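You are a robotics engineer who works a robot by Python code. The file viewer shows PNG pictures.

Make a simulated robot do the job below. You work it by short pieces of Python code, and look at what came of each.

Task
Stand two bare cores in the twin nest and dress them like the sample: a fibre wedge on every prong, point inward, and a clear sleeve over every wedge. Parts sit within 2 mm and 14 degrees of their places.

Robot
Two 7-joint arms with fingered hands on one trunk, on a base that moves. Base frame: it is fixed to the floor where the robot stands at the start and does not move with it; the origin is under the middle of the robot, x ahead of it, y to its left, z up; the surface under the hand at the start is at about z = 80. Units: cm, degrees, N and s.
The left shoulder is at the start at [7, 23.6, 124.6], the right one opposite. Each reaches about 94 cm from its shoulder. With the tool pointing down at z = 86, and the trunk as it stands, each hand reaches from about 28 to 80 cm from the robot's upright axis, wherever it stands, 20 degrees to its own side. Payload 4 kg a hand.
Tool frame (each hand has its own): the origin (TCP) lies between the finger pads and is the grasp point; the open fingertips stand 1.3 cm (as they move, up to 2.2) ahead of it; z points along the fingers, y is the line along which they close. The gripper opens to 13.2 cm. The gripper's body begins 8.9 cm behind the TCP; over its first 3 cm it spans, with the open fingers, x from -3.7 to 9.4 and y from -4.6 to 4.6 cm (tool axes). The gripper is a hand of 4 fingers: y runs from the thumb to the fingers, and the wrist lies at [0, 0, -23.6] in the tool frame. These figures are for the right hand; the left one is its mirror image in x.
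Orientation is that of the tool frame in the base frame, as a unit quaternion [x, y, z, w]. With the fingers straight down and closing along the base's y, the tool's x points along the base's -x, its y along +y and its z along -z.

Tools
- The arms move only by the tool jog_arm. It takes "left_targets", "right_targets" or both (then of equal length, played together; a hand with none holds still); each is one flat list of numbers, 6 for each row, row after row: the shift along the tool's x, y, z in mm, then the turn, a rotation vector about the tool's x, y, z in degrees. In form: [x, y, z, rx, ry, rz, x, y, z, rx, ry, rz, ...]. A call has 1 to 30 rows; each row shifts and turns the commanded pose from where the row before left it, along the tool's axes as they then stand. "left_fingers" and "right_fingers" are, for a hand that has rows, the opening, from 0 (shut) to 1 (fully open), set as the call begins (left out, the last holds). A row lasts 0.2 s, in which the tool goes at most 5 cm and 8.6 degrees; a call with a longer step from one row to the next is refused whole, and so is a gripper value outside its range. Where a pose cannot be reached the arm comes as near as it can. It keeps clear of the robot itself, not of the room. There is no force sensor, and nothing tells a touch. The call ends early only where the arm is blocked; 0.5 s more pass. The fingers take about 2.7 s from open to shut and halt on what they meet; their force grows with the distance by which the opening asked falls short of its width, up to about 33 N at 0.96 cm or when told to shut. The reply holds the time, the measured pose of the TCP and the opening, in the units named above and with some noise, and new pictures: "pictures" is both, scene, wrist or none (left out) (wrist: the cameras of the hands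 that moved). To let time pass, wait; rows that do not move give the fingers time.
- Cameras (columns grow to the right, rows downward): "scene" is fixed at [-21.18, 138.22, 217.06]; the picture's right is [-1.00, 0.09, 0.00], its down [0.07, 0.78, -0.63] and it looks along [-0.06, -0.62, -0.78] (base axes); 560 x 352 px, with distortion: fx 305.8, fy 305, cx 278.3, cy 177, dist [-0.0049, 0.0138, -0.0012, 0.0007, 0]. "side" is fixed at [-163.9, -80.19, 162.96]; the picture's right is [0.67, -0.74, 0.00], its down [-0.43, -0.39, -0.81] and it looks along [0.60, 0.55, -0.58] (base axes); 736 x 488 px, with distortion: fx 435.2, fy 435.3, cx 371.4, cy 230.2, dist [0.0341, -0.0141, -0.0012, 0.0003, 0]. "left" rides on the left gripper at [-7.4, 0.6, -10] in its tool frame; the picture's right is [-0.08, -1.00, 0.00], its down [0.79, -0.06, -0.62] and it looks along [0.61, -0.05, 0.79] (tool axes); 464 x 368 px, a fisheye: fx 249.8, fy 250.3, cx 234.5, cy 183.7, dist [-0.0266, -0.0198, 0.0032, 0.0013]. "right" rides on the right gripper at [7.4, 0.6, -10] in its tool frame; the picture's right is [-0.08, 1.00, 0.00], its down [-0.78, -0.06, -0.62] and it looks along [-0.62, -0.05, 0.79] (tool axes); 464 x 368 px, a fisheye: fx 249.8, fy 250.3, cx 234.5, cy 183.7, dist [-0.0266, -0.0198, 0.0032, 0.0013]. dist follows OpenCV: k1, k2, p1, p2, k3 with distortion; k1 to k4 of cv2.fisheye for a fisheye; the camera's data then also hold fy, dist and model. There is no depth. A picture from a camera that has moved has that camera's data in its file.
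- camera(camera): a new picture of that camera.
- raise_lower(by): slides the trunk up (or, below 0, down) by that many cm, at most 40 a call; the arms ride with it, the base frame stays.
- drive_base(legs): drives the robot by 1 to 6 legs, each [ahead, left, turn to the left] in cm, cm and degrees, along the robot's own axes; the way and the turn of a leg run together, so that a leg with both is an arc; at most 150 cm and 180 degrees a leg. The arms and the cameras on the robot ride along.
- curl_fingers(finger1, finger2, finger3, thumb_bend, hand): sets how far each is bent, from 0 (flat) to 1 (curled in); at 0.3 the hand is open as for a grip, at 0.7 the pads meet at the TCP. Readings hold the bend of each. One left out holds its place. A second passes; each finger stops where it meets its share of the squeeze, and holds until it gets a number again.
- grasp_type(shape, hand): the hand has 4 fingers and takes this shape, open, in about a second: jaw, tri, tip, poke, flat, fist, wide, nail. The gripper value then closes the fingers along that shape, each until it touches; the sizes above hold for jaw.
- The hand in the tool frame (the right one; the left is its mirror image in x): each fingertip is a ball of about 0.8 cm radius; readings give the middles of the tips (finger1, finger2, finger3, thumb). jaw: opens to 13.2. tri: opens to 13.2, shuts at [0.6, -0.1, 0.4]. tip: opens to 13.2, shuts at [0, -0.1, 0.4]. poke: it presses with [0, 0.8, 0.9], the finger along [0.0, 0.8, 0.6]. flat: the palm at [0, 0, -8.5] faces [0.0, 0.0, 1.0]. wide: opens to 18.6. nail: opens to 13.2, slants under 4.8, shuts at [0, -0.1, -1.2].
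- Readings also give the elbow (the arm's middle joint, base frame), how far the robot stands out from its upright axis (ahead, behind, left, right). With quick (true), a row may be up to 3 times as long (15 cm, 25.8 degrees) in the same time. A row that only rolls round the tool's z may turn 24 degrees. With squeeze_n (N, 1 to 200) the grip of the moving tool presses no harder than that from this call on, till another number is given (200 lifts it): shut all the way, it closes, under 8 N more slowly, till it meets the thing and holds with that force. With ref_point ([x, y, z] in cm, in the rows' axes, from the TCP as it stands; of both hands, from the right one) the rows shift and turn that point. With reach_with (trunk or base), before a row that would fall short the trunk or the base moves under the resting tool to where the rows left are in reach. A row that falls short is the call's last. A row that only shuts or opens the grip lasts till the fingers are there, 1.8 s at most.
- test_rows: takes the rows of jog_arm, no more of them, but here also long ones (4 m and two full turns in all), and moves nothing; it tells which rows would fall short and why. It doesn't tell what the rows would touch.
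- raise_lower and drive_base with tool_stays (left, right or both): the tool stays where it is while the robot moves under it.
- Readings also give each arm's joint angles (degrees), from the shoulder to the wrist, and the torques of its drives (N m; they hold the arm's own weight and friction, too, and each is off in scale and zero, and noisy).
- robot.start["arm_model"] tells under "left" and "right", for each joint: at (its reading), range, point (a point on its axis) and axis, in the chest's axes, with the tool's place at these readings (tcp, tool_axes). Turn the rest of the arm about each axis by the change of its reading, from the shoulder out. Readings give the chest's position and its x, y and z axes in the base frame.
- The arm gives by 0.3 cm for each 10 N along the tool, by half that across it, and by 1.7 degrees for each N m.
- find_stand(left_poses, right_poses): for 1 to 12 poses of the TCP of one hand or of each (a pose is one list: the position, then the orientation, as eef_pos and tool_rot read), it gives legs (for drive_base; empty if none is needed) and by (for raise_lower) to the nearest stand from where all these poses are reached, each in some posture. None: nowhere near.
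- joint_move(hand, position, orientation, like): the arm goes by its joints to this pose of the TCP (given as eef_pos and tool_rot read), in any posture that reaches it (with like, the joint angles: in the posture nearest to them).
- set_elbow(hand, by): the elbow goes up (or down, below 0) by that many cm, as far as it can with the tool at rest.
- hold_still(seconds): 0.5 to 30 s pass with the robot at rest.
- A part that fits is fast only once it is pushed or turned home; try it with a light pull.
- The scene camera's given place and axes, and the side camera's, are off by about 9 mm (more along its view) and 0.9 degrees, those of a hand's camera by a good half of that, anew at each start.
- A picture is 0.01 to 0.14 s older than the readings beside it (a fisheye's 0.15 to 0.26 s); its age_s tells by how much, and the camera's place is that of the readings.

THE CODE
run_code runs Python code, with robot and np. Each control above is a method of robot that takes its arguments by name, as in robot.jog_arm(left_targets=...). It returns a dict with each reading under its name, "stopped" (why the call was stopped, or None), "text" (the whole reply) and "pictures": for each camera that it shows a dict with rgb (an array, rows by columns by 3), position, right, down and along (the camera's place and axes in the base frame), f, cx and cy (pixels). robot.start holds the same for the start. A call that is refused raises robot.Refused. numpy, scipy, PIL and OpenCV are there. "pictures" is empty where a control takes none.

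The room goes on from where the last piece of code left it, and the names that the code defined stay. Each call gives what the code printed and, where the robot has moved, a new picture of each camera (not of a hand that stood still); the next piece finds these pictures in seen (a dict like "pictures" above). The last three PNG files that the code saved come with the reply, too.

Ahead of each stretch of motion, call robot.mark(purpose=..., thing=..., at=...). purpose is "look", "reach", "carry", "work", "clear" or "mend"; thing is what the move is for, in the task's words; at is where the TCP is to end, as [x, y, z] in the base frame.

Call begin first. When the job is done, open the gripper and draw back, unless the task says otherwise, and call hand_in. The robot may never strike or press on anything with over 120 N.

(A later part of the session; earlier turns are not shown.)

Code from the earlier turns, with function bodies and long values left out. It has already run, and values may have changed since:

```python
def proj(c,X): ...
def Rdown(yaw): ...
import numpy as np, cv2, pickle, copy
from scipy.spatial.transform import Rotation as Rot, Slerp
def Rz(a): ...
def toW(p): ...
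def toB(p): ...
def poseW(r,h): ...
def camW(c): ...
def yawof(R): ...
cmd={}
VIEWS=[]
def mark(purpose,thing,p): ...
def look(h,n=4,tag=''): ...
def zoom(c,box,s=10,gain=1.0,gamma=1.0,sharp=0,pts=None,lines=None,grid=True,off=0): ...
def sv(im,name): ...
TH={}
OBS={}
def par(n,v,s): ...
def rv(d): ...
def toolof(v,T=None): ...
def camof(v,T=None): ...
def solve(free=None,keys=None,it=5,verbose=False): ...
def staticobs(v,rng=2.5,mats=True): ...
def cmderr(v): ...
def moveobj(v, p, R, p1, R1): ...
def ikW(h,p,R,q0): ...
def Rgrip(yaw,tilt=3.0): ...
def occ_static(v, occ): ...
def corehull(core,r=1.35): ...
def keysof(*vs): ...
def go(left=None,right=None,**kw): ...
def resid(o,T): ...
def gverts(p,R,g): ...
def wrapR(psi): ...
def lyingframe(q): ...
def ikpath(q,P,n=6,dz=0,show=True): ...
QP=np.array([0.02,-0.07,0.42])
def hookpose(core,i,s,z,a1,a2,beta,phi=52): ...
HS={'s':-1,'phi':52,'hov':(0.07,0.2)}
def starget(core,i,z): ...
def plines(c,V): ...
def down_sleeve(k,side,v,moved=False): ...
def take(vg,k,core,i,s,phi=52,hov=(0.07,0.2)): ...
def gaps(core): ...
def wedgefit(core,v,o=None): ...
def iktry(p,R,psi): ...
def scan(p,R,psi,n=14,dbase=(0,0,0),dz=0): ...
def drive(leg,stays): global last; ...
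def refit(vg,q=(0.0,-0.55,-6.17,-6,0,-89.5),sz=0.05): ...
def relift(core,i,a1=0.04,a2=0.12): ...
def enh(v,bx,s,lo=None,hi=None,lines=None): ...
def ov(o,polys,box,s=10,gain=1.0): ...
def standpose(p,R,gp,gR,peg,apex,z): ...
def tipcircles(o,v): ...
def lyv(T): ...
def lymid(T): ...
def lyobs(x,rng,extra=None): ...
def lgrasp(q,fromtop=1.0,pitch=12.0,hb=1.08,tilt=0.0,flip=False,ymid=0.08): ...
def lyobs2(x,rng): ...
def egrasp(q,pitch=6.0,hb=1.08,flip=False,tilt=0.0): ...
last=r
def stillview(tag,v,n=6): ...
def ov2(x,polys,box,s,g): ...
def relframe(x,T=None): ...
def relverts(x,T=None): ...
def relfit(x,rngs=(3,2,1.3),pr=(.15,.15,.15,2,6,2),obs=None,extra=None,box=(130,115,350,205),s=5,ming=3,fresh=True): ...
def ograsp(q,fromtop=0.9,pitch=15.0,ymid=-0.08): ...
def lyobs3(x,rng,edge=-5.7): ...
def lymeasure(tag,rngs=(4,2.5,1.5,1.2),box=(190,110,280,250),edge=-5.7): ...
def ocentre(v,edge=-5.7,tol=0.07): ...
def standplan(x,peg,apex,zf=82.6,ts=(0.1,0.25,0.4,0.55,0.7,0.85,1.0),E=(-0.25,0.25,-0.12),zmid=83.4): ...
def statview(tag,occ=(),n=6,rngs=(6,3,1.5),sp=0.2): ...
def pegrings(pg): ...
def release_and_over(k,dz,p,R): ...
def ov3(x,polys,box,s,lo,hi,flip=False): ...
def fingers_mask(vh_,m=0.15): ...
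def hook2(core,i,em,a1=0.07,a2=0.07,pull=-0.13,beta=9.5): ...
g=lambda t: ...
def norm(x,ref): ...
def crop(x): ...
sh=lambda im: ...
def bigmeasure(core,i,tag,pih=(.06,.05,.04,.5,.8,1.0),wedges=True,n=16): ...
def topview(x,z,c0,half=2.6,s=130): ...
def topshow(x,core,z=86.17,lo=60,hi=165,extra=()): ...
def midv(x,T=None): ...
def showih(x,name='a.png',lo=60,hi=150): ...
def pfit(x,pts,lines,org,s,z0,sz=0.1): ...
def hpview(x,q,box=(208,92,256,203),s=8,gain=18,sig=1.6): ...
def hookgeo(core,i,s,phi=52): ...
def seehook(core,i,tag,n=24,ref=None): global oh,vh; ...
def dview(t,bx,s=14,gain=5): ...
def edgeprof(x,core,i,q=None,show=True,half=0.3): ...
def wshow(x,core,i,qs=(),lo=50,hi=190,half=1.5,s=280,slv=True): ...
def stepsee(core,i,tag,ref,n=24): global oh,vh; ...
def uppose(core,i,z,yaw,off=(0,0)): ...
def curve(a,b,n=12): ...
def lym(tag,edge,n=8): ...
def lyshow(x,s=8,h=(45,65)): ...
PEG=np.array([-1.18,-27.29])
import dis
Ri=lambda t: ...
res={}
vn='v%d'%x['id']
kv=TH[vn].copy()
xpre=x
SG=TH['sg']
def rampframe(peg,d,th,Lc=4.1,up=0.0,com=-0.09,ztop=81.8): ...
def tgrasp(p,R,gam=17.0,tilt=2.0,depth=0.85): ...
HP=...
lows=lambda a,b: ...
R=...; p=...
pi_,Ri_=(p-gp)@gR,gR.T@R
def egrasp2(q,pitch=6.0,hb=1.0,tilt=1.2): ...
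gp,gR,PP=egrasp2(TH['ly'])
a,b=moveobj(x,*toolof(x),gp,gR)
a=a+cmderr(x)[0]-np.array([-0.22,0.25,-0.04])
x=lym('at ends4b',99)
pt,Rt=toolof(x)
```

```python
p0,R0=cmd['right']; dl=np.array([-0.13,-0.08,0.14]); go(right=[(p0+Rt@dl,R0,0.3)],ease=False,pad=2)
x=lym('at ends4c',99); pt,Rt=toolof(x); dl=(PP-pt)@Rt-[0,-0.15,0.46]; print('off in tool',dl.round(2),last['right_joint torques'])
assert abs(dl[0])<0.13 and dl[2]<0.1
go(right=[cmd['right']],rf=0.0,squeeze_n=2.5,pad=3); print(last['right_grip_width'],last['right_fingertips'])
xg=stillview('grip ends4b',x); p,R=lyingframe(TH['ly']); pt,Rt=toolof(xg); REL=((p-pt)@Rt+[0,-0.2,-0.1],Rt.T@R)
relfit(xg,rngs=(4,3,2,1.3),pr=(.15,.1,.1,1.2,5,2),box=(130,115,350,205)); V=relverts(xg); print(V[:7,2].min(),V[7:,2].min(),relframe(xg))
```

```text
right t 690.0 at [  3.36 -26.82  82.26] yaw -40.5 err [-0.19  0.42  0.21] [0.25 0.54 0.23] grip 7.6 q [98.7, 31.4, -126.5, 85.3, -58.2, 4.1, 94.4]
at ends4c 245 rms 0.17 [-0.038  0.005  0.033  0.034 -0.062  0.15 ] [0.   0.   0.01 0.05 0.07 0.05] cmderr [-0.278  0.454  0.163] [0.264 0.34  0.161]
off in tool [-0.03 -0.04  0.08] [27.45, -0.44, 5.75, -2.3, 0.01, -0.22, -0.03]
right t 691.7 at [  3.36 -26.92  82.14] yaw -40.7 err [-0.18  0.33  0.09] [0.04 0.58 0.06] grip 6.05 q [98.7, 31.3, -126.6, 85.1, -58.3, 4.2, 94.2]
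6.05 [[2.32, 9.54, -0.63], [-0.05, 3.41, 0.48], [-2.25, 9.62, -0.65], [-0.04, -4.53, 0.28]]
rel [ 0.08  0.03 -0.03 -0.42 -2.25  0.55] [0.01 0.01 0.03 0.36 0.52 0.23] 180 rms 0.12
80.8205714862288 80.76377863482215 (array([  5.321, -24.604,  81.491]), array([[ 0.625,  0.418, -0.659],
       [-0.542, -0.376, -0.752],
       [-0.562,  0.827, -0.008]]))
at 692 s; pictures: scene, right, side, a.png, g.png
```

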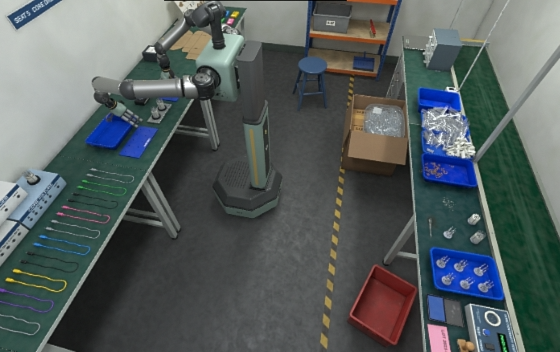

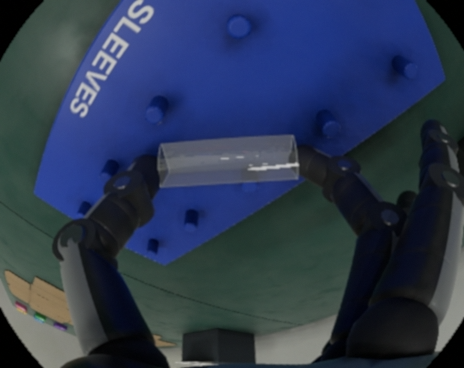

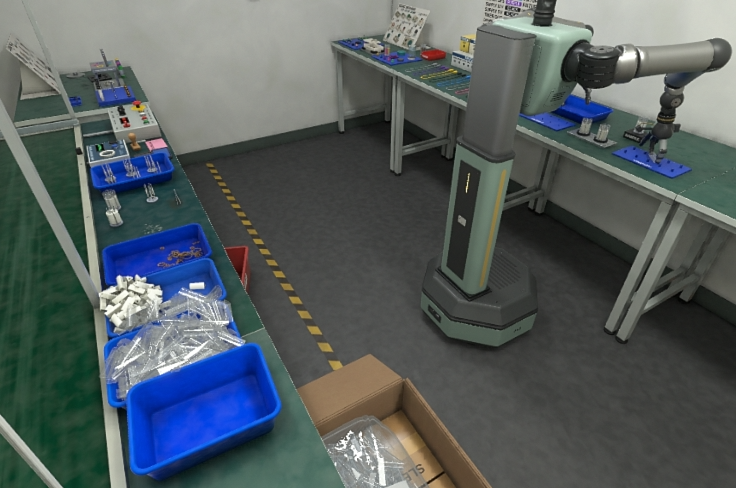

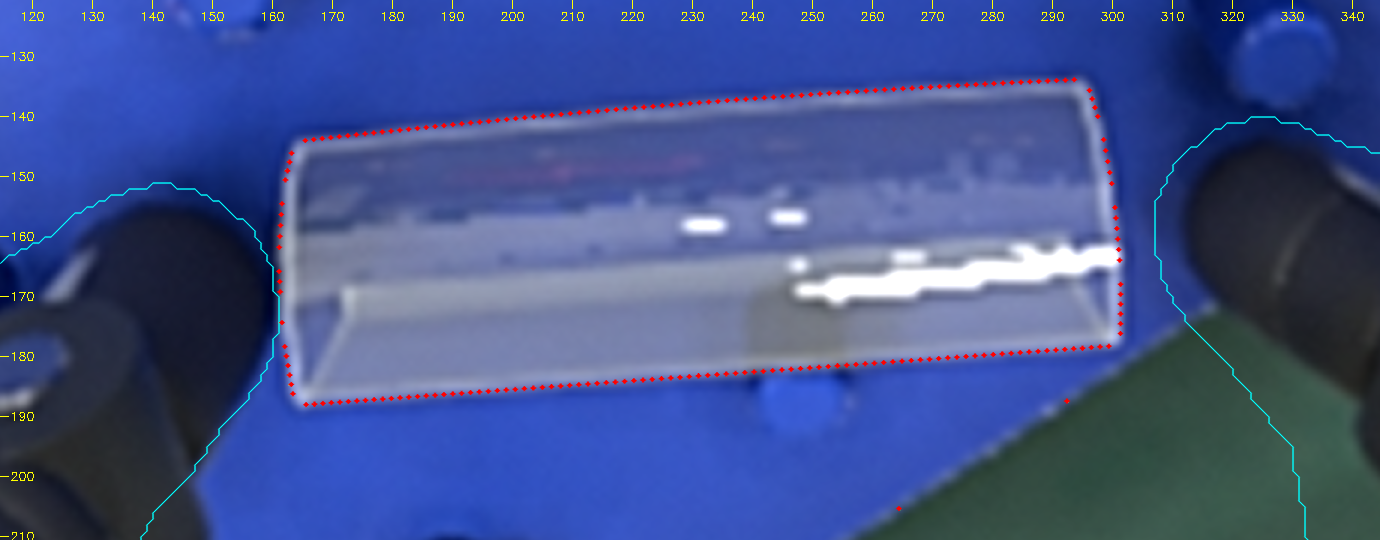

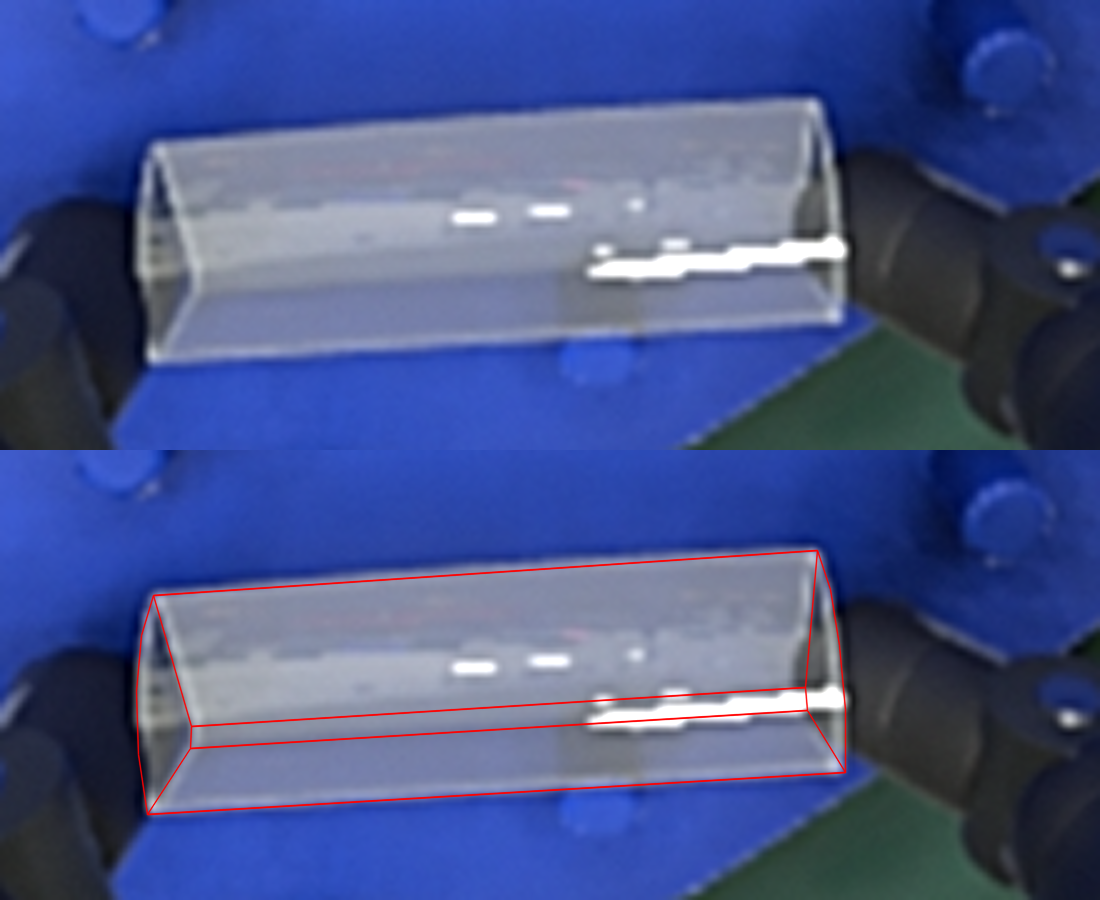

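```python
p,R=relframe(xg); pt,Rt=toolof(xg); F_=np.diag([1.,-1,-1]); REL=((p+R[:,2]*SG[4]-pt)@Rt,Rt.T@R@F_); par('rel',np.zeros(6),[.05,.05,.05,1,2,1])
p,R=relframe(xg); DR=220.0; p1,R1=rampframe(PEG,DR,10.0,Lc=3.85,up=0.7); a,b=moveobj(xg,p,R,p1,R1); a=a+cmderr(xg)[0]-np.array([-0.1,0.33,-0.08]); print(a,yawof(b),b[:,2].round(2),lows(a,b).round(1))
p0,R0=cmd['right']; y0,y1=yawof(R0),yawof(b); A0=Rz(-y0)@R0; A1=Rz(-y1)@b; S_=Slerp([0,1],Rot.from_matrix([A0,A1])); Ri=lambda t:Rz(y0+(y1-y0)*t)@S_(t).as_matrix()
W_=[(p0+[-0.08,0.07,0.8],R0,0.5),(p0+[-0.15,0.12,2.0],R0,0.9)]+[(np.r_[(p0+(a-p0)*t)[:2],84.7+0.3*np.sin(np.pi*t)],Ri(t),1.0) for t in(0.1,0.3,0.5,0.7,0.9)]+[(a+[0,0,0.5],b,0.8),(a,b,0.4)]
r=go(right=W_,test=True); t=(r['text'] if isinstance(r,dict) else r); print(t[:200]); assert 'every row is in reach' in t
mark('mend','clear sleeve',a-[0,0,0.65]); go(right=W_,w=8,pad=3); assert last['right_grip_width']>5
xm=statview('over ramp',occ=[relverts],n=12); relfit(xm,pr=(.06,.04,.06,1,5,1),fresh=False); p,R=relframe(xm); print(p,R.round(3)); print('target',p1,R1.round(3)); V=relverts(xm)
u=proj(camof(xm),np.r_[PEG,81.5]).round().astype(int); sv(ov(xm,[V[:7],V[7:]]+pegrings(PEG),(u[0]-35,u[1]-30,u[0]+35,u[1]+35),12,1.5),'a.png')
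```

```text
[ -0.45  -27.115  83.938] 130.5111690782502 [-0.2  -0.05 -0.98] [ 82.3  83.3  85.8  83.   85.8  86.2  92.2  93.8  92.6  91.   96.9 101.5]
every row is in reach
right fingertips at the last pose, as now bent (base frame): [[26.8, -61.3, 86.1], [31.3, -56.7, 84.0], [25.1, -57.0, 86.5], [38.5, -53.6, 82.8]]
right t 697.8 at [ -0.49 -26.68  83.94] yaw 130.8 err [-0.04  0.44  0.  ] [ 0.17 -0.08  0.23] grip 5.97 q [100.0, 25.3, -129.7, 76.9, -66.5, 23.5, -80.9]
over ramp 28 rms 0.09 [-0.046 -0.101  0.003  0.023  0.02  -0.016] [0.02 0.03 0.01 0.09 0.13 0.08] cmderr [-0.147  0.506 -0.069] [0.36  0.135 0.188]
rel [-0.07 -0.04 -0.02 -0.22 -1.02 -0.23] [0.03 0.02 0.05 0.37 0.86 0.24] 173 rms 0.41
[  2.015 -24.169  82.504] [[-0.614  0.244 -0.75 ]
 [ 0.575 -0.513 -0.637]
 [-0.541 -0.823  0.175]]
target [  2.093 -24.447  82.475] [[-0.602  0.261 -0.754]
 [ 0.562 -0.532 -0.633]
 [-0.567 -0.805  0.174]]
at 698 s; pictures: scene, right, side, g.png, a.png
```

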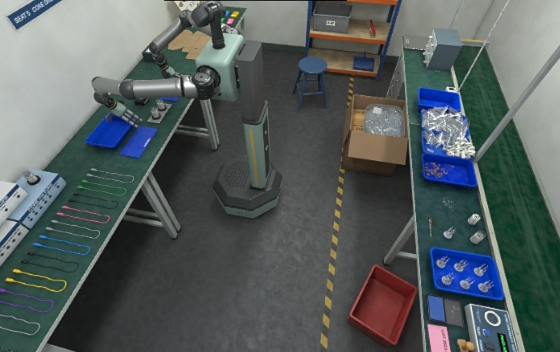

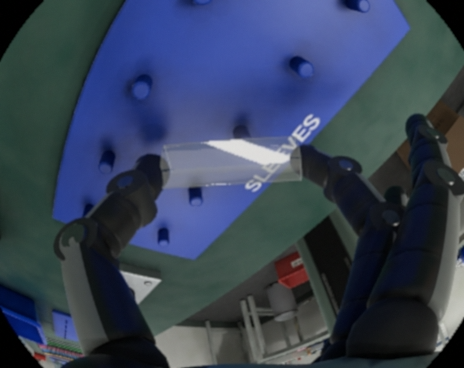

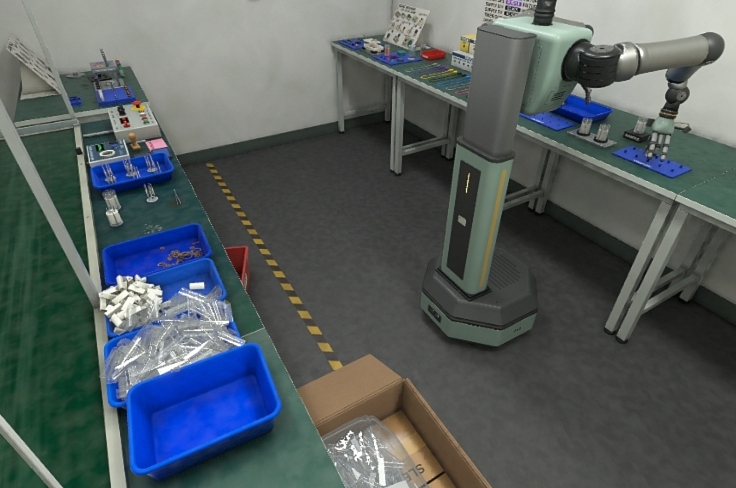

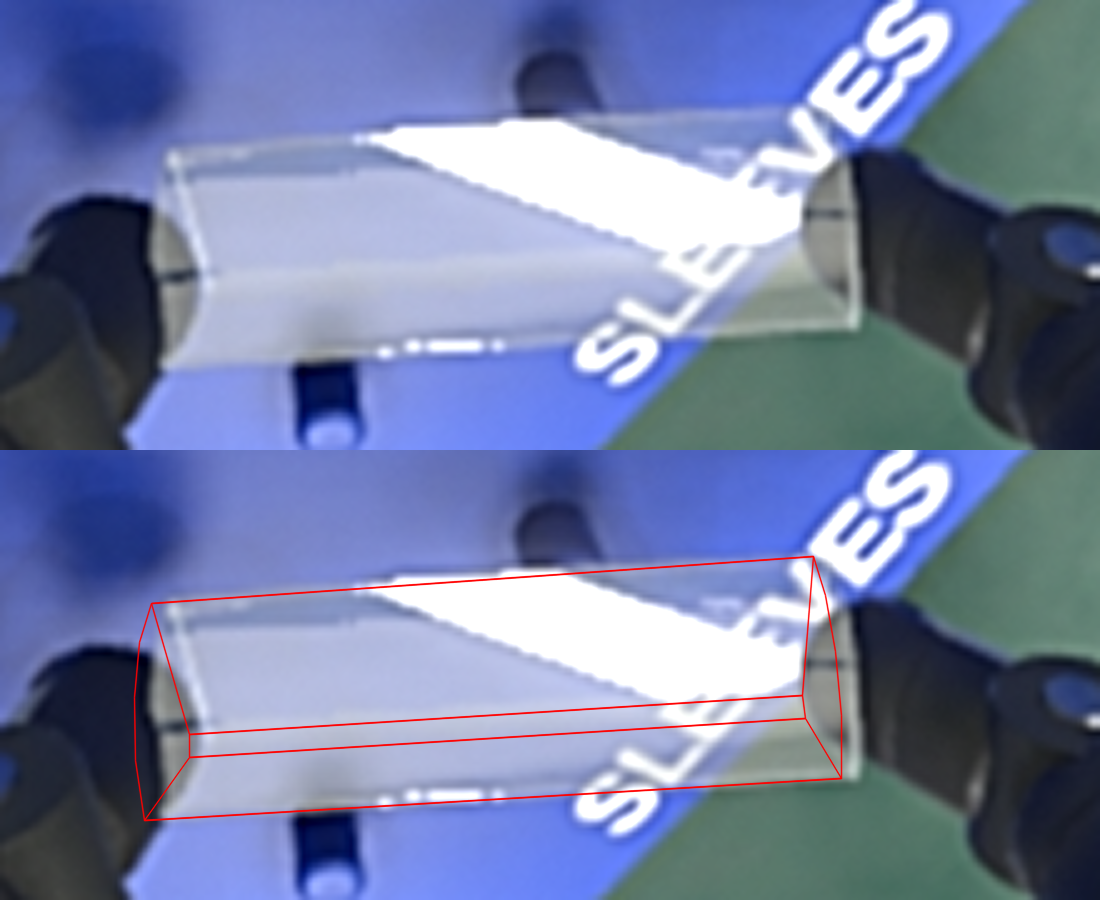

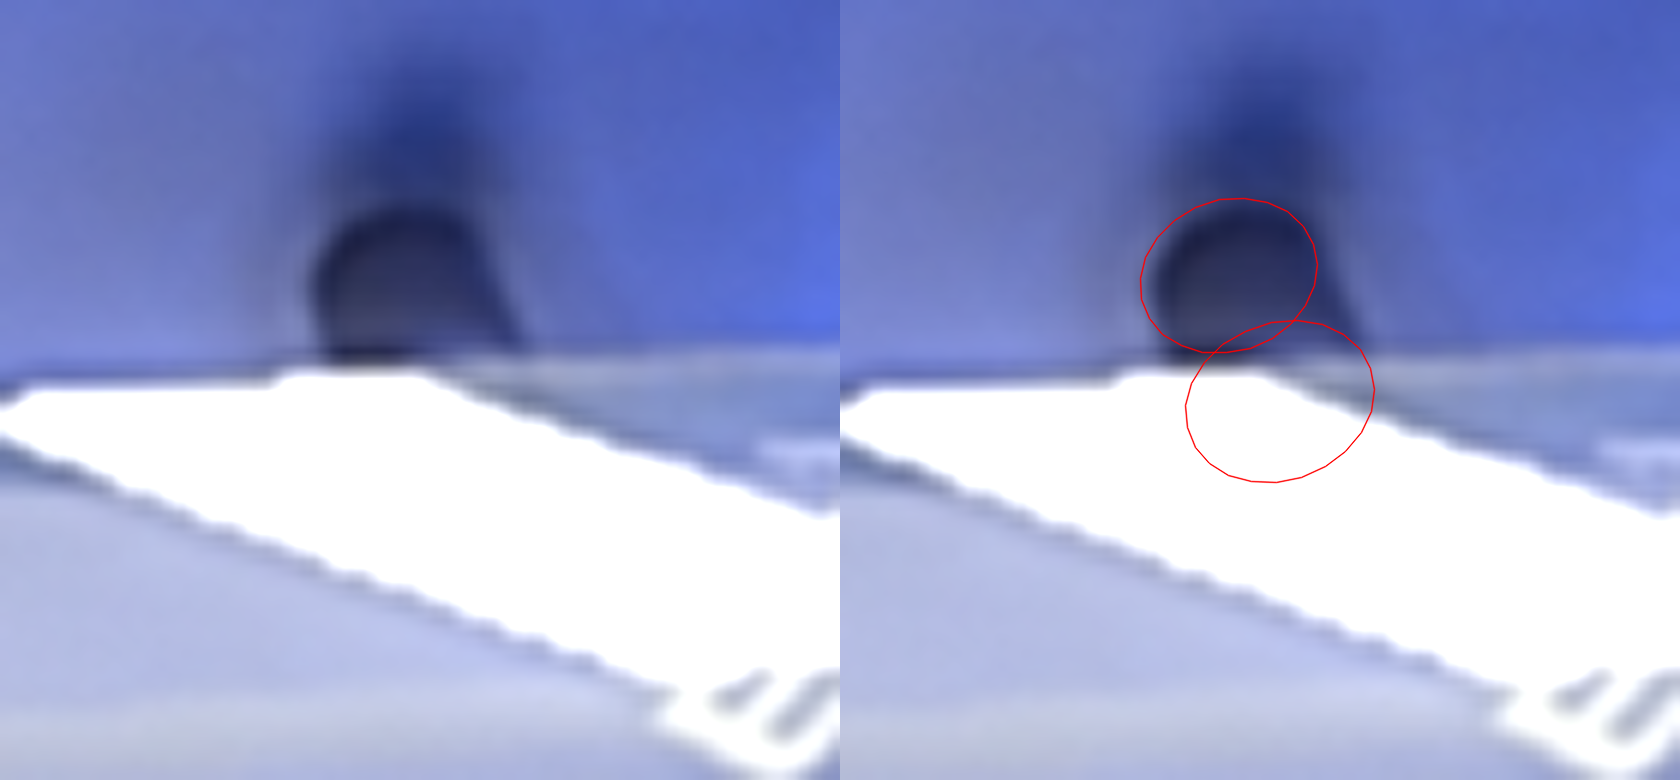

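```python
par('rel',np.array([-0.07,0.15,0,0,0,0.]),[.08,.06,.06,1,3,1]); relfit(xm,pr=(.06,.06,.05,1,3,1),fresh=False); p,R=relframe(xm); print(p,R.round(3))
```

```text
rel [-0.06  0.16 -0.03 -0.27 -1.12 -0.25] [0.02 0.01 0.03 0.37 0.57 0.24] 176 rms 0.41
[  1.873 -24.298  82.546] [[-0.615  0.242 -0.75 ]
 [ 0.575 -0.513 -0.638]
 [-0.539 -0.824  0.176]]
at 698 s; pictures: g.png
```

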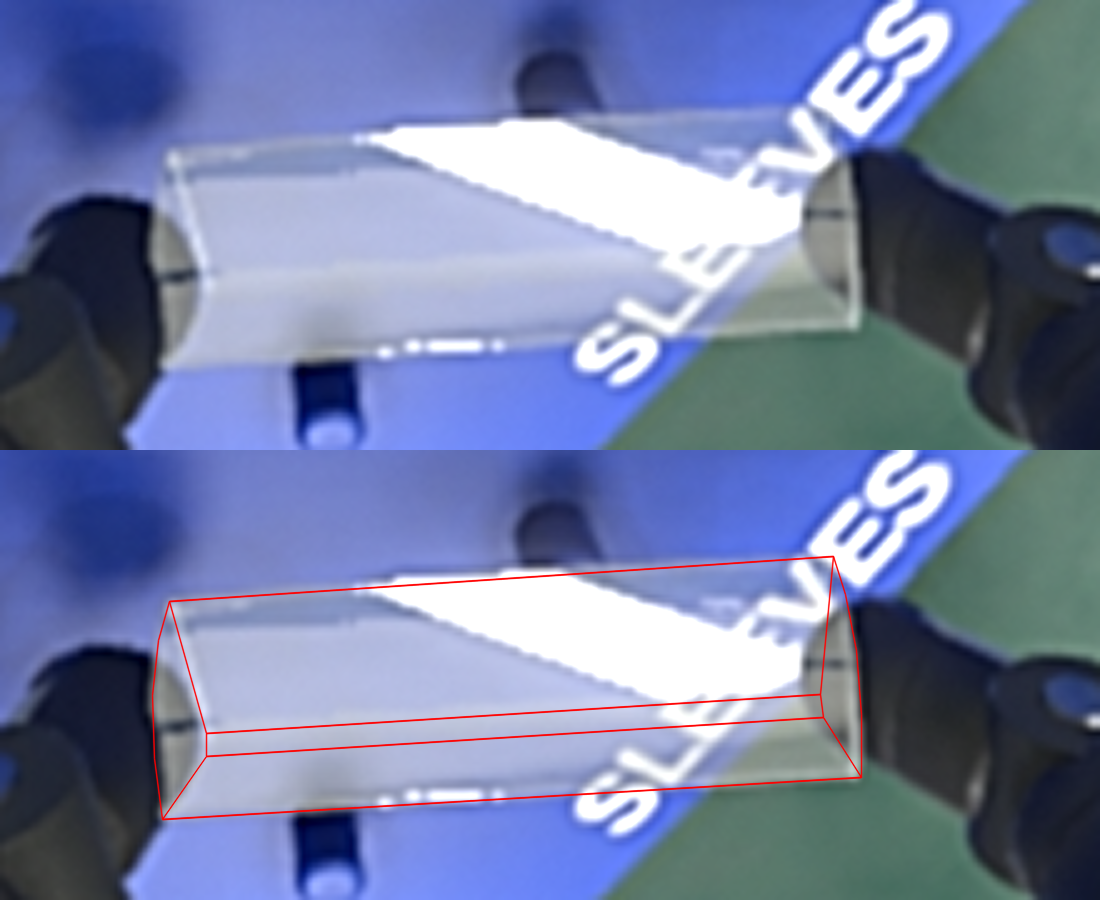

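```python
PG=PEG+0.04*Rz(DR)[:2,0]; p1,R1=rampframe(PG,DR,10.0,Lc=3.9,up=0.06); a,b=moveobj(xm,p,R,p1,R1); a=a+cmderr(xm)[0]-np.array([-0.13,0.43,-0.06]); print(a-cmd['right'][0])
mark('mend','clear sleeve',a); go(right=[(a+[0,0,0.3],b,0.25),(a,b,0.2)],ease=False,pad=2)
def rampstate(p,R,pg):
    h=R[:,2]*[1,1,0]; h/=np.linalg.norm(h); sd=Rz(-90)@h; V=gverts(p,R,SG); com=p+R[:,2]*SG[4]/2-0.09*R[:,0]; C=np.r_[pg,81.8]-0.43*h
    lo=np.argsort(V[:7,2])[:3]; iA=min((0,1),key=lambda j:V[j,2]); iB=min((2,6),key=lambda j:V[j,2]); N=np.cross(V[iA]-V[iB],R[:,2]); N*=np.sign(N[2])/np.linalg.norm(N)
    print('   weight line beside the peg %.2f, contact at %.2f, gap %.2f, low edge %.2f, slope %.1f, roll %.1f'%((com-C)@sd,(C-p)@R[:,2],(V[iA]-C)@N,min(V[iA,2],V[iB,2])-80.69,np.degrees(np.arcsin(R[2,2])),np.degrees(np.arcsin(N@sd))))
xm=statview('on ramp',occ=[relverts],n=12); relfit(xm,pr=(.04,.04,.04,0.7,1,0.7),fresh=False); p,R=relframe(xm); rampstate(p,R,PG); print(last['right_joint torques'],last['right_grip_width']); V=relverts(xm)
u=proj(camof(xm),np.r_[PEG,81.5]).round().astype(int); sv(ov(xm,[V[:7],V[7:]]+pegrings(PG),(u[0]-35,u[1]-30,u[0]+35,u[1]+35),12,1.5),'a.png')
```

```text
[ 0.178 -0.034 -0.733]
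right t 699.1 at [ -0.38 -26.7   83.09] yaw 130.4 err [-0.11  0.45 -0.11] [0.56 0.46 0.12] grip 5.92 q [98.4, 25.3, -128.4, 76.5, -67.2, 20.7, -80.7]
on ramp 29 rms 0.11 [-0.046  0.057  0.065  0.005  0.024 -0.041] [0.01 0.03 0.01 0.08 0.13 0.07] cmderr [-0.17   0.477 -0.148] [0.578 0.501 0.154]
rel [-0.08  0.13 -0.09  0.18  1.52 -0.29] [0.01 0.01 0.02 0.32 0.53 0.22] 175 rms 0.34
   weight line beside the peg 0.08, contact at 3.93, gap 0.03, low edge 0.45, slope 9.7, roll 2.2
[31.97, -0.48, 5.93, -2.21, -0.49, 0.11, 0.05] 5.92
at 699 s; pictures: scene, right, side, g.png, a.png
```

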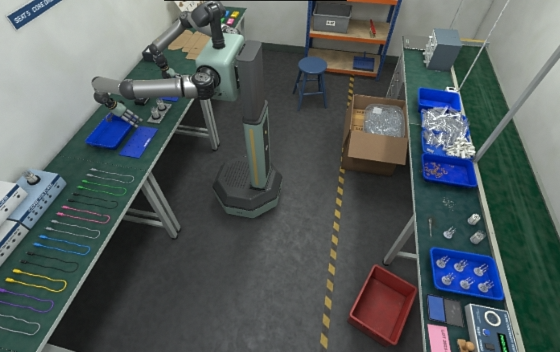

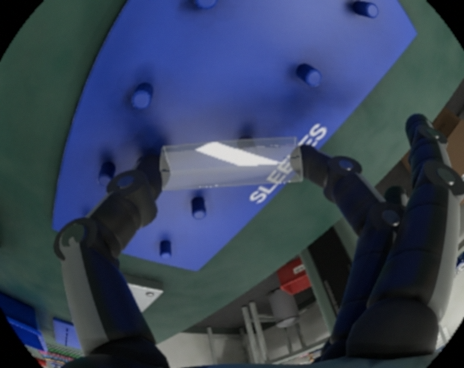

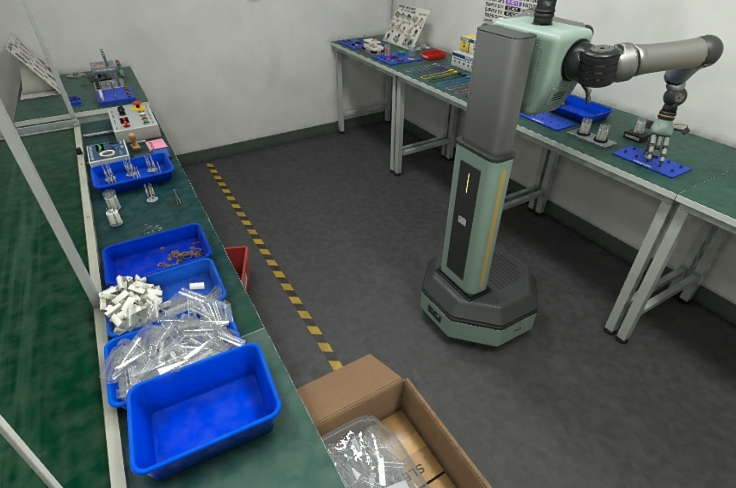

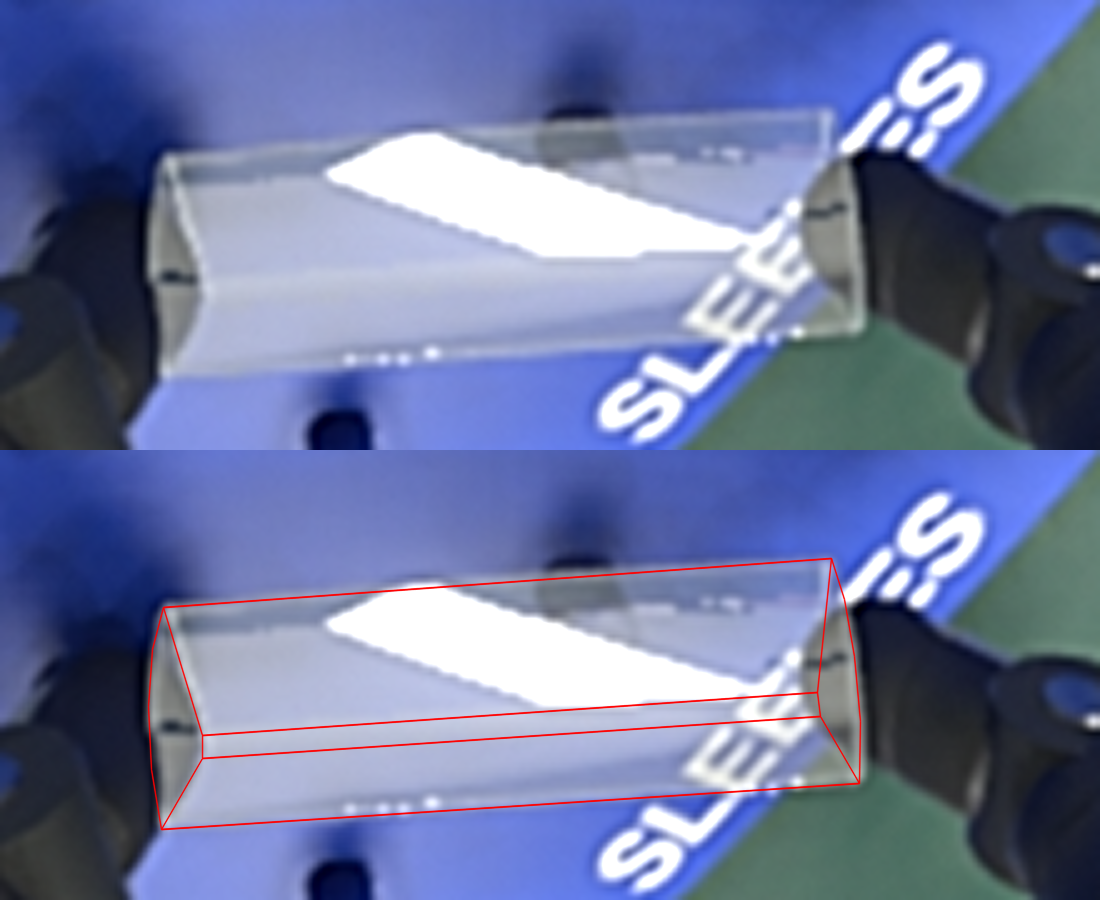

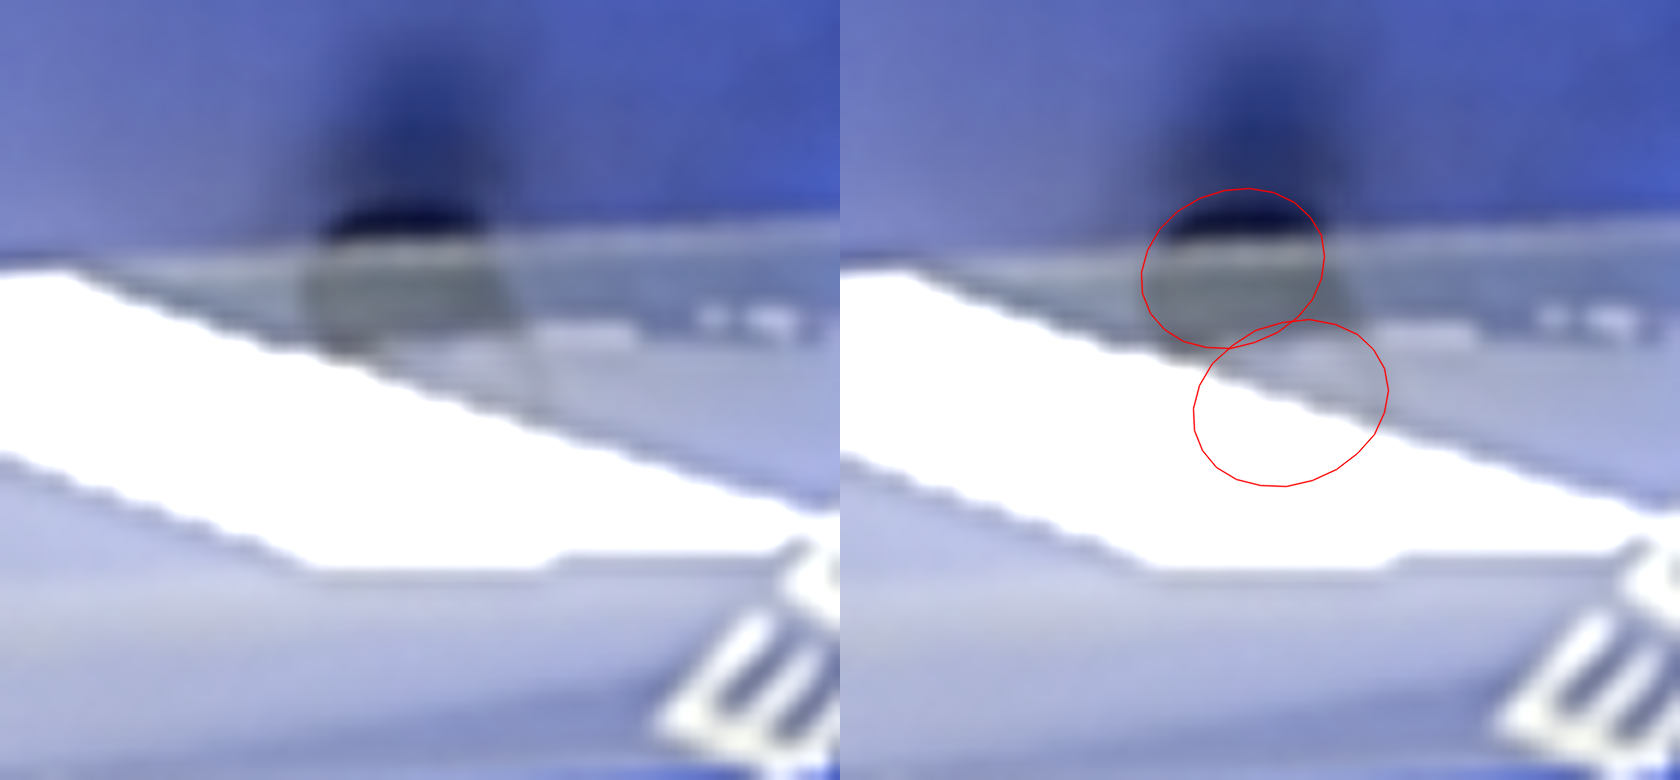

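```python
mark('clear','clear sleeve',cmd['right'][0]); go(right=[cmd['right']],rf=0.58,pad=1)
x=stillview('ramp free',xm,n=12); pt,Rt=toolof(x); p2,R2=rampframe(PG,DR,np.degrees(np.arcsin(1.11/3.9)),Lc=3.9); REL=((p2-pt)@Rt,Rt.T@R2)
relfit(x,rngs=(4,3,2,1.3),pr=(.12,.2,.08,2,4,2)); p,R=relframe(x); rampstate(p,R,PG); print(p,R.round(3))
```

```text
right t 700.7 at [ -0.37 -26.69  83.08] yaw 130.4 err [-0.1   0.46 -0.12] [0.56 0.46 0.12] grip 7.63 q [98.5, 25.3, -128.4, 76.6, -67.1, 20.7, -80.7]
rel [-0.11 -0.03  0.04 -0.44 -0.32  1.33] [0.01 0.   0.02 0.38 0.42 0.25] 201 rms 0.43
   weight line beside the peg 0.14, contact at 3.93, gap -0.03, low edge -0.07, slope 17.1, roll -0.1
[  2.063 -24.418  81.248] [[-0.643  0.171 -0.746]
 [ 0.534 -0.599 -0.598]
 [-0.549 -0.783  0.294]]
at 701 s; pictures: scene, right, side, g.png
```

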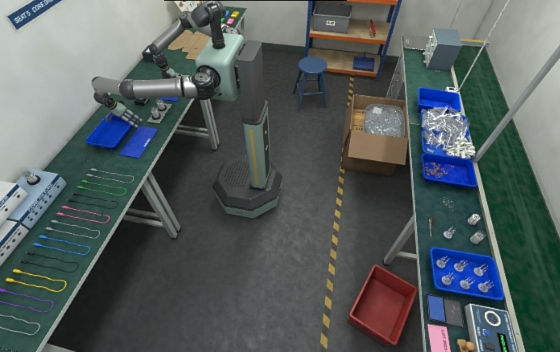

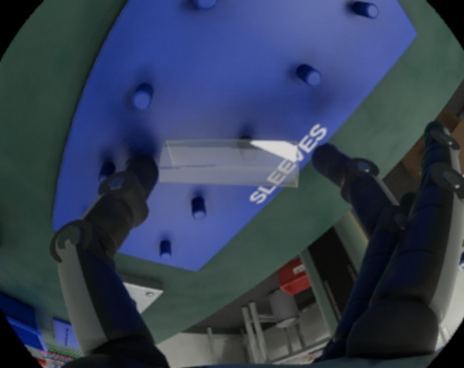

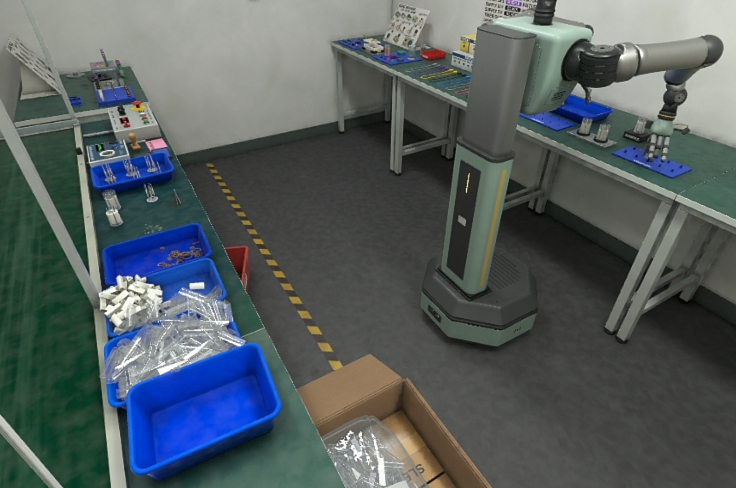

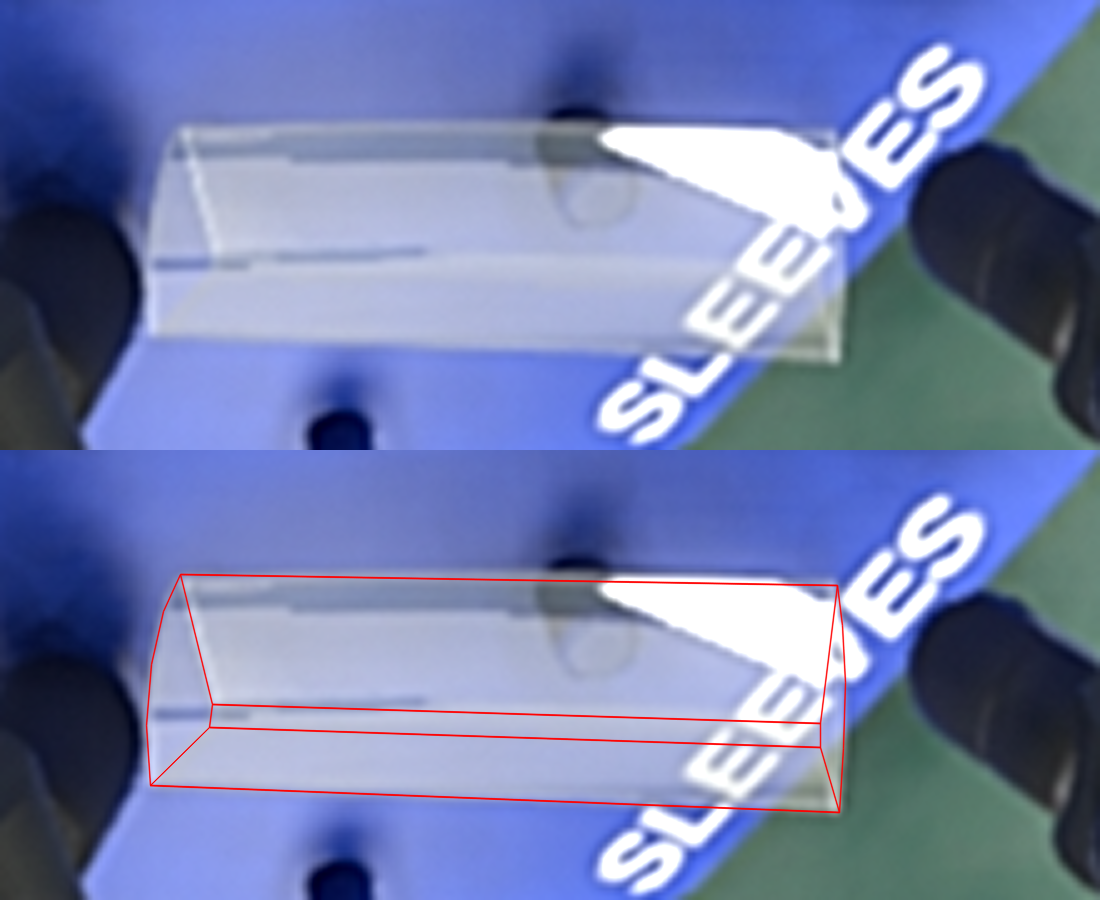

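```python
PW,RW=p.copy(),R.copy(); GAM=10.0
gp,gR,PP=tgrasp(PW,RW,gam=GAM,tilt=1.5,depth=0.8); print(gp,lows(gp,gR).round(2))
def swing(Rm):
    z=Rm[:,2]; ax=np.cross([0,0,-1.],z); an=np.degrees(np.arccos(-z[2])); tv=ax/np.linalg.norm(ax)*an; return tv,yawof(rv(tv).T@Rm)
def blend(Ra,Rb,ta,tt,dpsi=None):
    (va,pa),(vb,pb)=swing(Ra),swing(Rb); d_=(pb-pa+180)%360-180 if dpsi is None else (pb-pa-dpsi+180)%360-180+dpsi
    return rv(va+(vb-va)*tt)@Rdown(pa+d_*ta)
p0,R0=cmd['right']; print(swing(R0),swing(gR)); ET=np.array([-0.2,0.38,-0.15]); hv=gp+2.6*RW[:,2]+[0,0,0.25]-ET
B_=lambda ta,tt:blend(R0,gR,ta,tt,-230)
WA=[(p0+[0,0,1.0],R0,0.8),(p0+[0,0,2.6],B_(0.02,0),1.2),(p0+[-0.6,-0.4,4.0],B_(0.12,0.03),1.2),(np.array([-2.6,-28.0,87.8]),B_(0.3,0.15),1.2),(np.array([-3.8,-28.8,88.0]),B_(0.5,0.35),1.2)]
WB=[(np.array([-4.8,-29.6,87.6]),B_(0.7,0.58),1.2),(np.array([-5.5,-30.2,86.5]),B_(0.88,0.82),1.2),(hv+[-0.3,-0.3,0.7],B_(0.98,0.97),1.0),(hv,gR,0.6)]
VS=gverts(PW,RW,SG); SS=np.vstack([curve(VS[j],VS[j+7]) for j in range(7)])
for a,b,_ in WA+WB:
    P_=np.array([a+b@np.array(f) for f in((0,-4.7,0.4),(0,4.6,0.5),(0,-2.2,0.4),(0,2.1,0.5),(2.3,10.2,-1.1),(-2.3,10.2,-1.1))]); print(a.round(1),'lowest %.1f'%lows(a,b).min(),'to sleeve',(np.linalg.norm(P_[:,None]-SS[None],axis=2).min(1)-0.8).round(1))
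r=go(right=WA,test=True); print((r['text'] if isinstance(r,dict) else r)[:200])
q=ikpath(np.array(last['right_joint angles']),[cmd['right']]+[(a,b) for a,b,_ in WA+WB]+[(gp,gR)])
rows=[]; pc,Rc=cmd['right']
for a,b,_ in WA+WB+[(gp,gR,0)]: rows+=list((a-pc)@Rc*10)+list(Rot.from_matrix(Rc.T@b).as_rotvec(degrees=True)); pc,Rc=a,b
print(robot.test_rows(right_targets=[float(v_) for v_ in rows])['text'][:600])
```

```text
[ -2.656 -28.178  83.158] [80.96 80.66 80.73 83.33 90.08 86.77 81.57 86.72 96.15 91.   83.09 87.34]
(array([-4.044, 10.031,  0.   ]), np.float64(129.83020526223638)) (array([ 33.926, -56.342,   0.   ]), np.float64(-111.05613899818948))
[ -0.3 -27.1  84.2] lowest 82.6 to sleeve [ 0.3  1.3  0.  -0.3  7.4  7.1]
[ -0.3 -27.1  85.8] lowest 84.2 to sleeve [1.7 2.  1.4 0.8 8.1 7.8]
[ -0.9 -27.5  87.2] lowest 85.7 to sleeve [3.6 3.2 2.8 1.9 9.1 9.1]
[ -2.6 -28.   87.8] lowest 86.5 to sleeve [ 4.6  4.5  3.   2.7 10.4 10.5]
[ -3.8 -28.8  88. ] lowest 86.6 to sleeve [ 4.8  4.7  3.3  3.1 10.6 10.2]
[ -4.8 -29.6  87.6] lowest 85.3 to sleeve [ 5.2  4.7  3.7  3.2 10.3 10.3]
[ -5.5 -30.2  86.5] lowest 83.7 to sleeve [ 4.5  4.9  3.4  3.2 10.6 10.7]
[ -4.7 -30.4  85. ] lowest 82.4 to sleeve [ 3.1  4.5  1.9  2.5 10.4 10.5]
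[ -4.4 -30.1  84.3] lowest 81.8 to sleeve [ 2.9  4.   1.3  1.9  9.9 10.1]
every row is in reach
right fingertips at the last pose, as now bent (base frame): [[29.5, -45.8, 89.8], [31.5, -51.5, 88.0], [33.9, -46.4, 90.9], [30.3, -60.8, 87.0]]
     [-20.  35. -42.  10.  -0.  82.  24.] 13.235
     [-21.  36. -42.  10.  -0.  82.  29.] 13.556
     [-21.  37. -43.  10.  -0.  83.  53.] 13.424
     [-19.  40. -48.  10.  -0.  81.  97.] 12.362
     [-15.  42. -59.  10.  -0.  78. 146.] 9.41
     [ -7.  45. -66.  10. -27.  71. 172.] 5.249
     [ -3.  46. -21.   9. -70.  17. 172.] 1.702
     [ -2.  41.  25.   2. -64. -34. 172.] 1.798
     [ -1.  40.  31.   2. -59. -41. 172.] 2.356
     [ -1.  38.  27.   2. -55. -37. 172.] 2.137
every row is in reach
right fingertips at the last pose, as now bent (base frame): [[35.8, -61.7, 90.9], [34.5, -58.9, 85.4], [35.0, -64.8, 87.6], [30.2, -52.2, 80.2]]
at 701 s; pictures: scene, side
```

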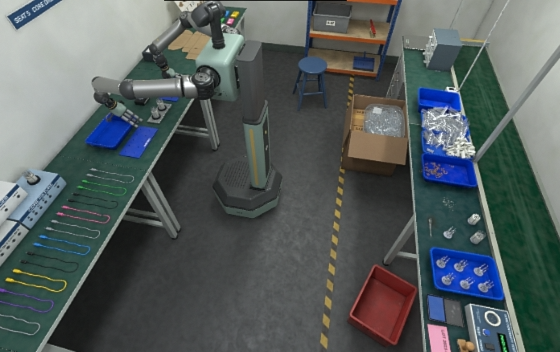

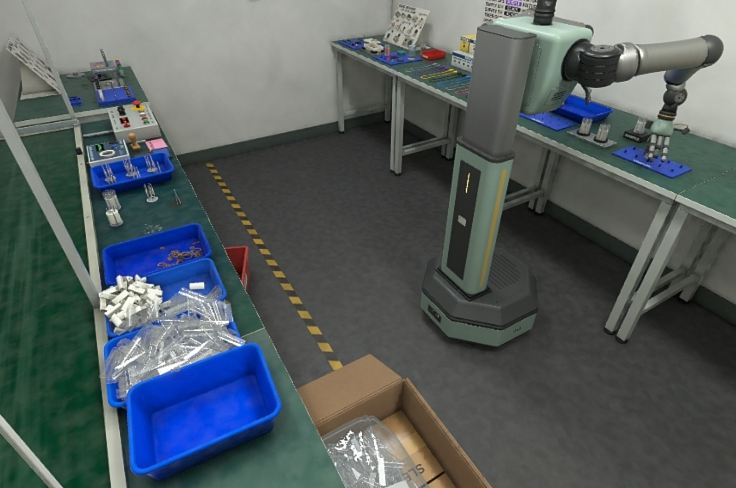

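```python
import types
def names(co):
    s=set(co.co_names)
    for c_ in co.co_consts:
        if isinstance(c_,types.CodeType): s|=names(c_)
    return s
mine=['PW','RW','VS','SS','HP','GAM','ET','WA','WB','B_','SG','DR','PG','F_','G','LT','LP','PS','SP','QM','E','L','D','A','B','V','W_','WL','E4','EMK','IH0','REF0','res','sd','sc','rows','curve','lows','swing','blend','F','Z','P_','S_','Ri','A0','A1','T','L_','idx','kq','kv','hv','pl','Rl','u','d','t','th','e','ims','pc','Rc','q','rr','n','s','i','core','ax','pe','dl','best','seed','qnow','y0','y1','xr','names']
for k_,f_ in list(globals().items()):
    if isinstance(f_,types.FunctionType) and f_.__globals__ is globals():
        hit=[m_ for m_ in mine if m_ in names(f_.__code__) and m_ not in('T','sd')]
        if hit: print(k_,hit,f_.__code__.co_filename)
```

```text
toW ['RW'] <string>
toB ['RW'] <string>
poseW ['RW'] <string>
camW ['RW'] <string>
chestW ['RW'] code33
atfinger ['e'] code131
sh ['s'] code307
Ri ['S_', 'y0', 'y1'] code366
crop ['s'] code307
lyshow ['curve'] code345
rampframe ['SG'] code363
tgrasp ['SG'] code363
lows ['HP'] code363
egrasp2 ['SG'] code364
rampstate ['SG'] code368
blend ['swing'] code370
B_ ['blend'] code370
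names ['names'] code371
at 701 s; pictures: none, as the robot has not moved
```

```python
RSL,PSL=RW.copy(),PW.copy()
dis.dis(toB); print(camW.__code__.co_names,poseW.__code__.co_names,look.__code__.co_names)
raw=robot.camera(camera='side')['pictures']['side']; st=[y for y in VIEWS if y['tag']=='side lost'][0]
Ma=np.c_[raw['right'],raw['down'],raw['along']]; Mb=np.c_[st['right'],st['down'],st['along']]; Rr=Ma@np.linalg.inv(Mb); print(Rr.round(6),np.degrees(np.arctan2(Rr[1,0],Rr[0,0])),raw['position'],st['position'])
```

```text
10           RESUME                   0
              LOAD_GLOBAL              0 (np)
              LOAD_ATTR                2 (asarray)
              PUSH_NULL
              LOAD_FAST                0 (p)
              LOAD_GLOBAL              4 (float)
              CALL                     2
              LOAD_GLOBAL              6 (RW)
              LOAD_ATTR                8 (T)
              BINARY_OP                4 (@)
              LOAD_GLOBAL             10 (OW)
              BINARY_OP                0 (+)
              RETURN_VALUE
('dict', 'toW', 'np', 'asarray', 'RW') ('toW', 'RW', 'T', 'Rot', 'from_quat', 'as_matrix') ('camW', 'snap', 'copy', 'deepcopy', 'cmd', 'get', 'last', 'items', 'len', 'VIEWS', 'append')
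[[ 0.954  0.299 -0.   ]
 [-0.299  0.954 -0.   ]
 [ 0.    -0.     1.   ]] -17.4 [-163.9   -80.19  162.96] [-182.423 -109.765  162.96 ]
at 701 s; pictures: none, as the robot has not moved
```

```python
RW=Rz(-17.4); print(toB(st['position']),raw['position'],toW(np.array(last['right_eef_pos'])),cmd['right'][0])
q=ikpath(np.array(last['right_joint angles']),[cmd['right']]+[(a,b) for a,b,_ in WA+WB]+[(gp,gR)]); print(PSL,RSL.round(3),gp)
```

```text
[-163.9   -80.19  162.96] [-163.9   -80.19  162.96] [ -0.375 -26.694  83.08 ] [ -0.272 -27.149  83.205]
     [  99.   26. -128.   76.  -69.   20.  -82.] 0.0
     [ 101.   26. -129.   78.  -69.   22.  -76.] 0.0
     [ 103.   30. -127.   83.  -68.   19.  -50.] 0.0
     [ 102.   43. -119.   97.  -67.    7.   -5.] 0.0
     [  89.   61. -102.  111.  -62.   -8.   37.] 0.0
     [ 47.  76. -64. 120. -46. -18.  68.] 0.0
     [ 12.  83. -49. 121.  -7. -12.  92.] 0.0
     [  9.  79. -56. 115.  12.  -3. 108.] 0.0
     [  8.  77. -56. 113.  15.  -1. 111.] 0.0
     [  9.  72. -55. 110.  12.  -3. 109.] 0.0
[  2.063 -24.418  81.248] [[-0.643  0.171 -0.746]
 [ 0.534 -0.599 -0.598]
 [-0.549 -0.783  0.294]] [ -2.656 -28.178  83.158]
at 701 s; pictures: none, as the robot has not moved
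```

```python
bk=0.3*Rz(40)[:,0]; WA[0]=(p0+bk+[0,0,0.8],R0,0.7); WA[1]=(p0+bk+[0,0,2.6],B_(0.02,0),1.2)
mark('mend','clear sleeve',gp); go(right=WA,w=8.4,ease=False); go(right=WB,rf=0.19,w=8.4,ease=False,pad=3)
x=statview('pre ramp',occ=[lambda x:gverts(PSL,RSL,SG)],n=16); pt,Rt=toolof(x); REL=((PSL-pt)@Rt,Rt.T@RSL)
relfit(x,rngs=(4,3,2,1.3),pr=(.1,.1,.1,1.5,1.5,2),box=(195,75,280,175),s=8); p,R=relframe(x); rampstate(p,R,PG); print(p,R.round(3),last['right_fingertips'],last['right_elbow'])
```

```text
right t 704.5 at [ -3.89 -28.56  87.92] yaw 10.2 err [-0.09  0.24 -0.08] [ 0.43  0.38 -0.01] grip 7.63 q [91.6, 60.6, -105.5, 111.5, -60.6, -7.9, 38.6]
right t 709.1 at [ -4.47 -29.76  84.22] yaw -131.1 err [-0.07  0.35 -0.1 ] [0.16 0.3  0.13] grip 2.66 q [52.3, 77.7, -109.1, 112.2, 26.7, -3.1, 115.6]
pre ramp 22 rms 0.06 [-0.092  0.027 -0.061 -0.02   0.05  -0.006] [0.06 0.04 0.02 0.12 0.13 0.13] cmderr [-0.291  0.207 -0.136] [0.182 0.33  0.08 ]
rel [ 0.03  0.19 -0.03  1.4   0.2  -0.52] [0.02 0.   0.04 0.13 0.19 0.5 ] 112 rms 0.12
   weight line beside the peg -0.02, contact at 3.89, gap 0.12, low edge 0.04, slope 17.8, roll -0.2
[  2.105 -24.46   81.352] [[-0.661  0.177 -0.729]
 [ 0.515 -0.599 -0.613]
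 [-0.545 -0.781  0.305]] [[2.32, 10.32, -1.21], [0.03, 1.96, 0.56], [-2.31, 10.08, -1.03], [0.03, -2.22, 0.35]] [-14.77, -72.59, 118.49]
at 709 s; pictures: scene, right, side, g.png
```

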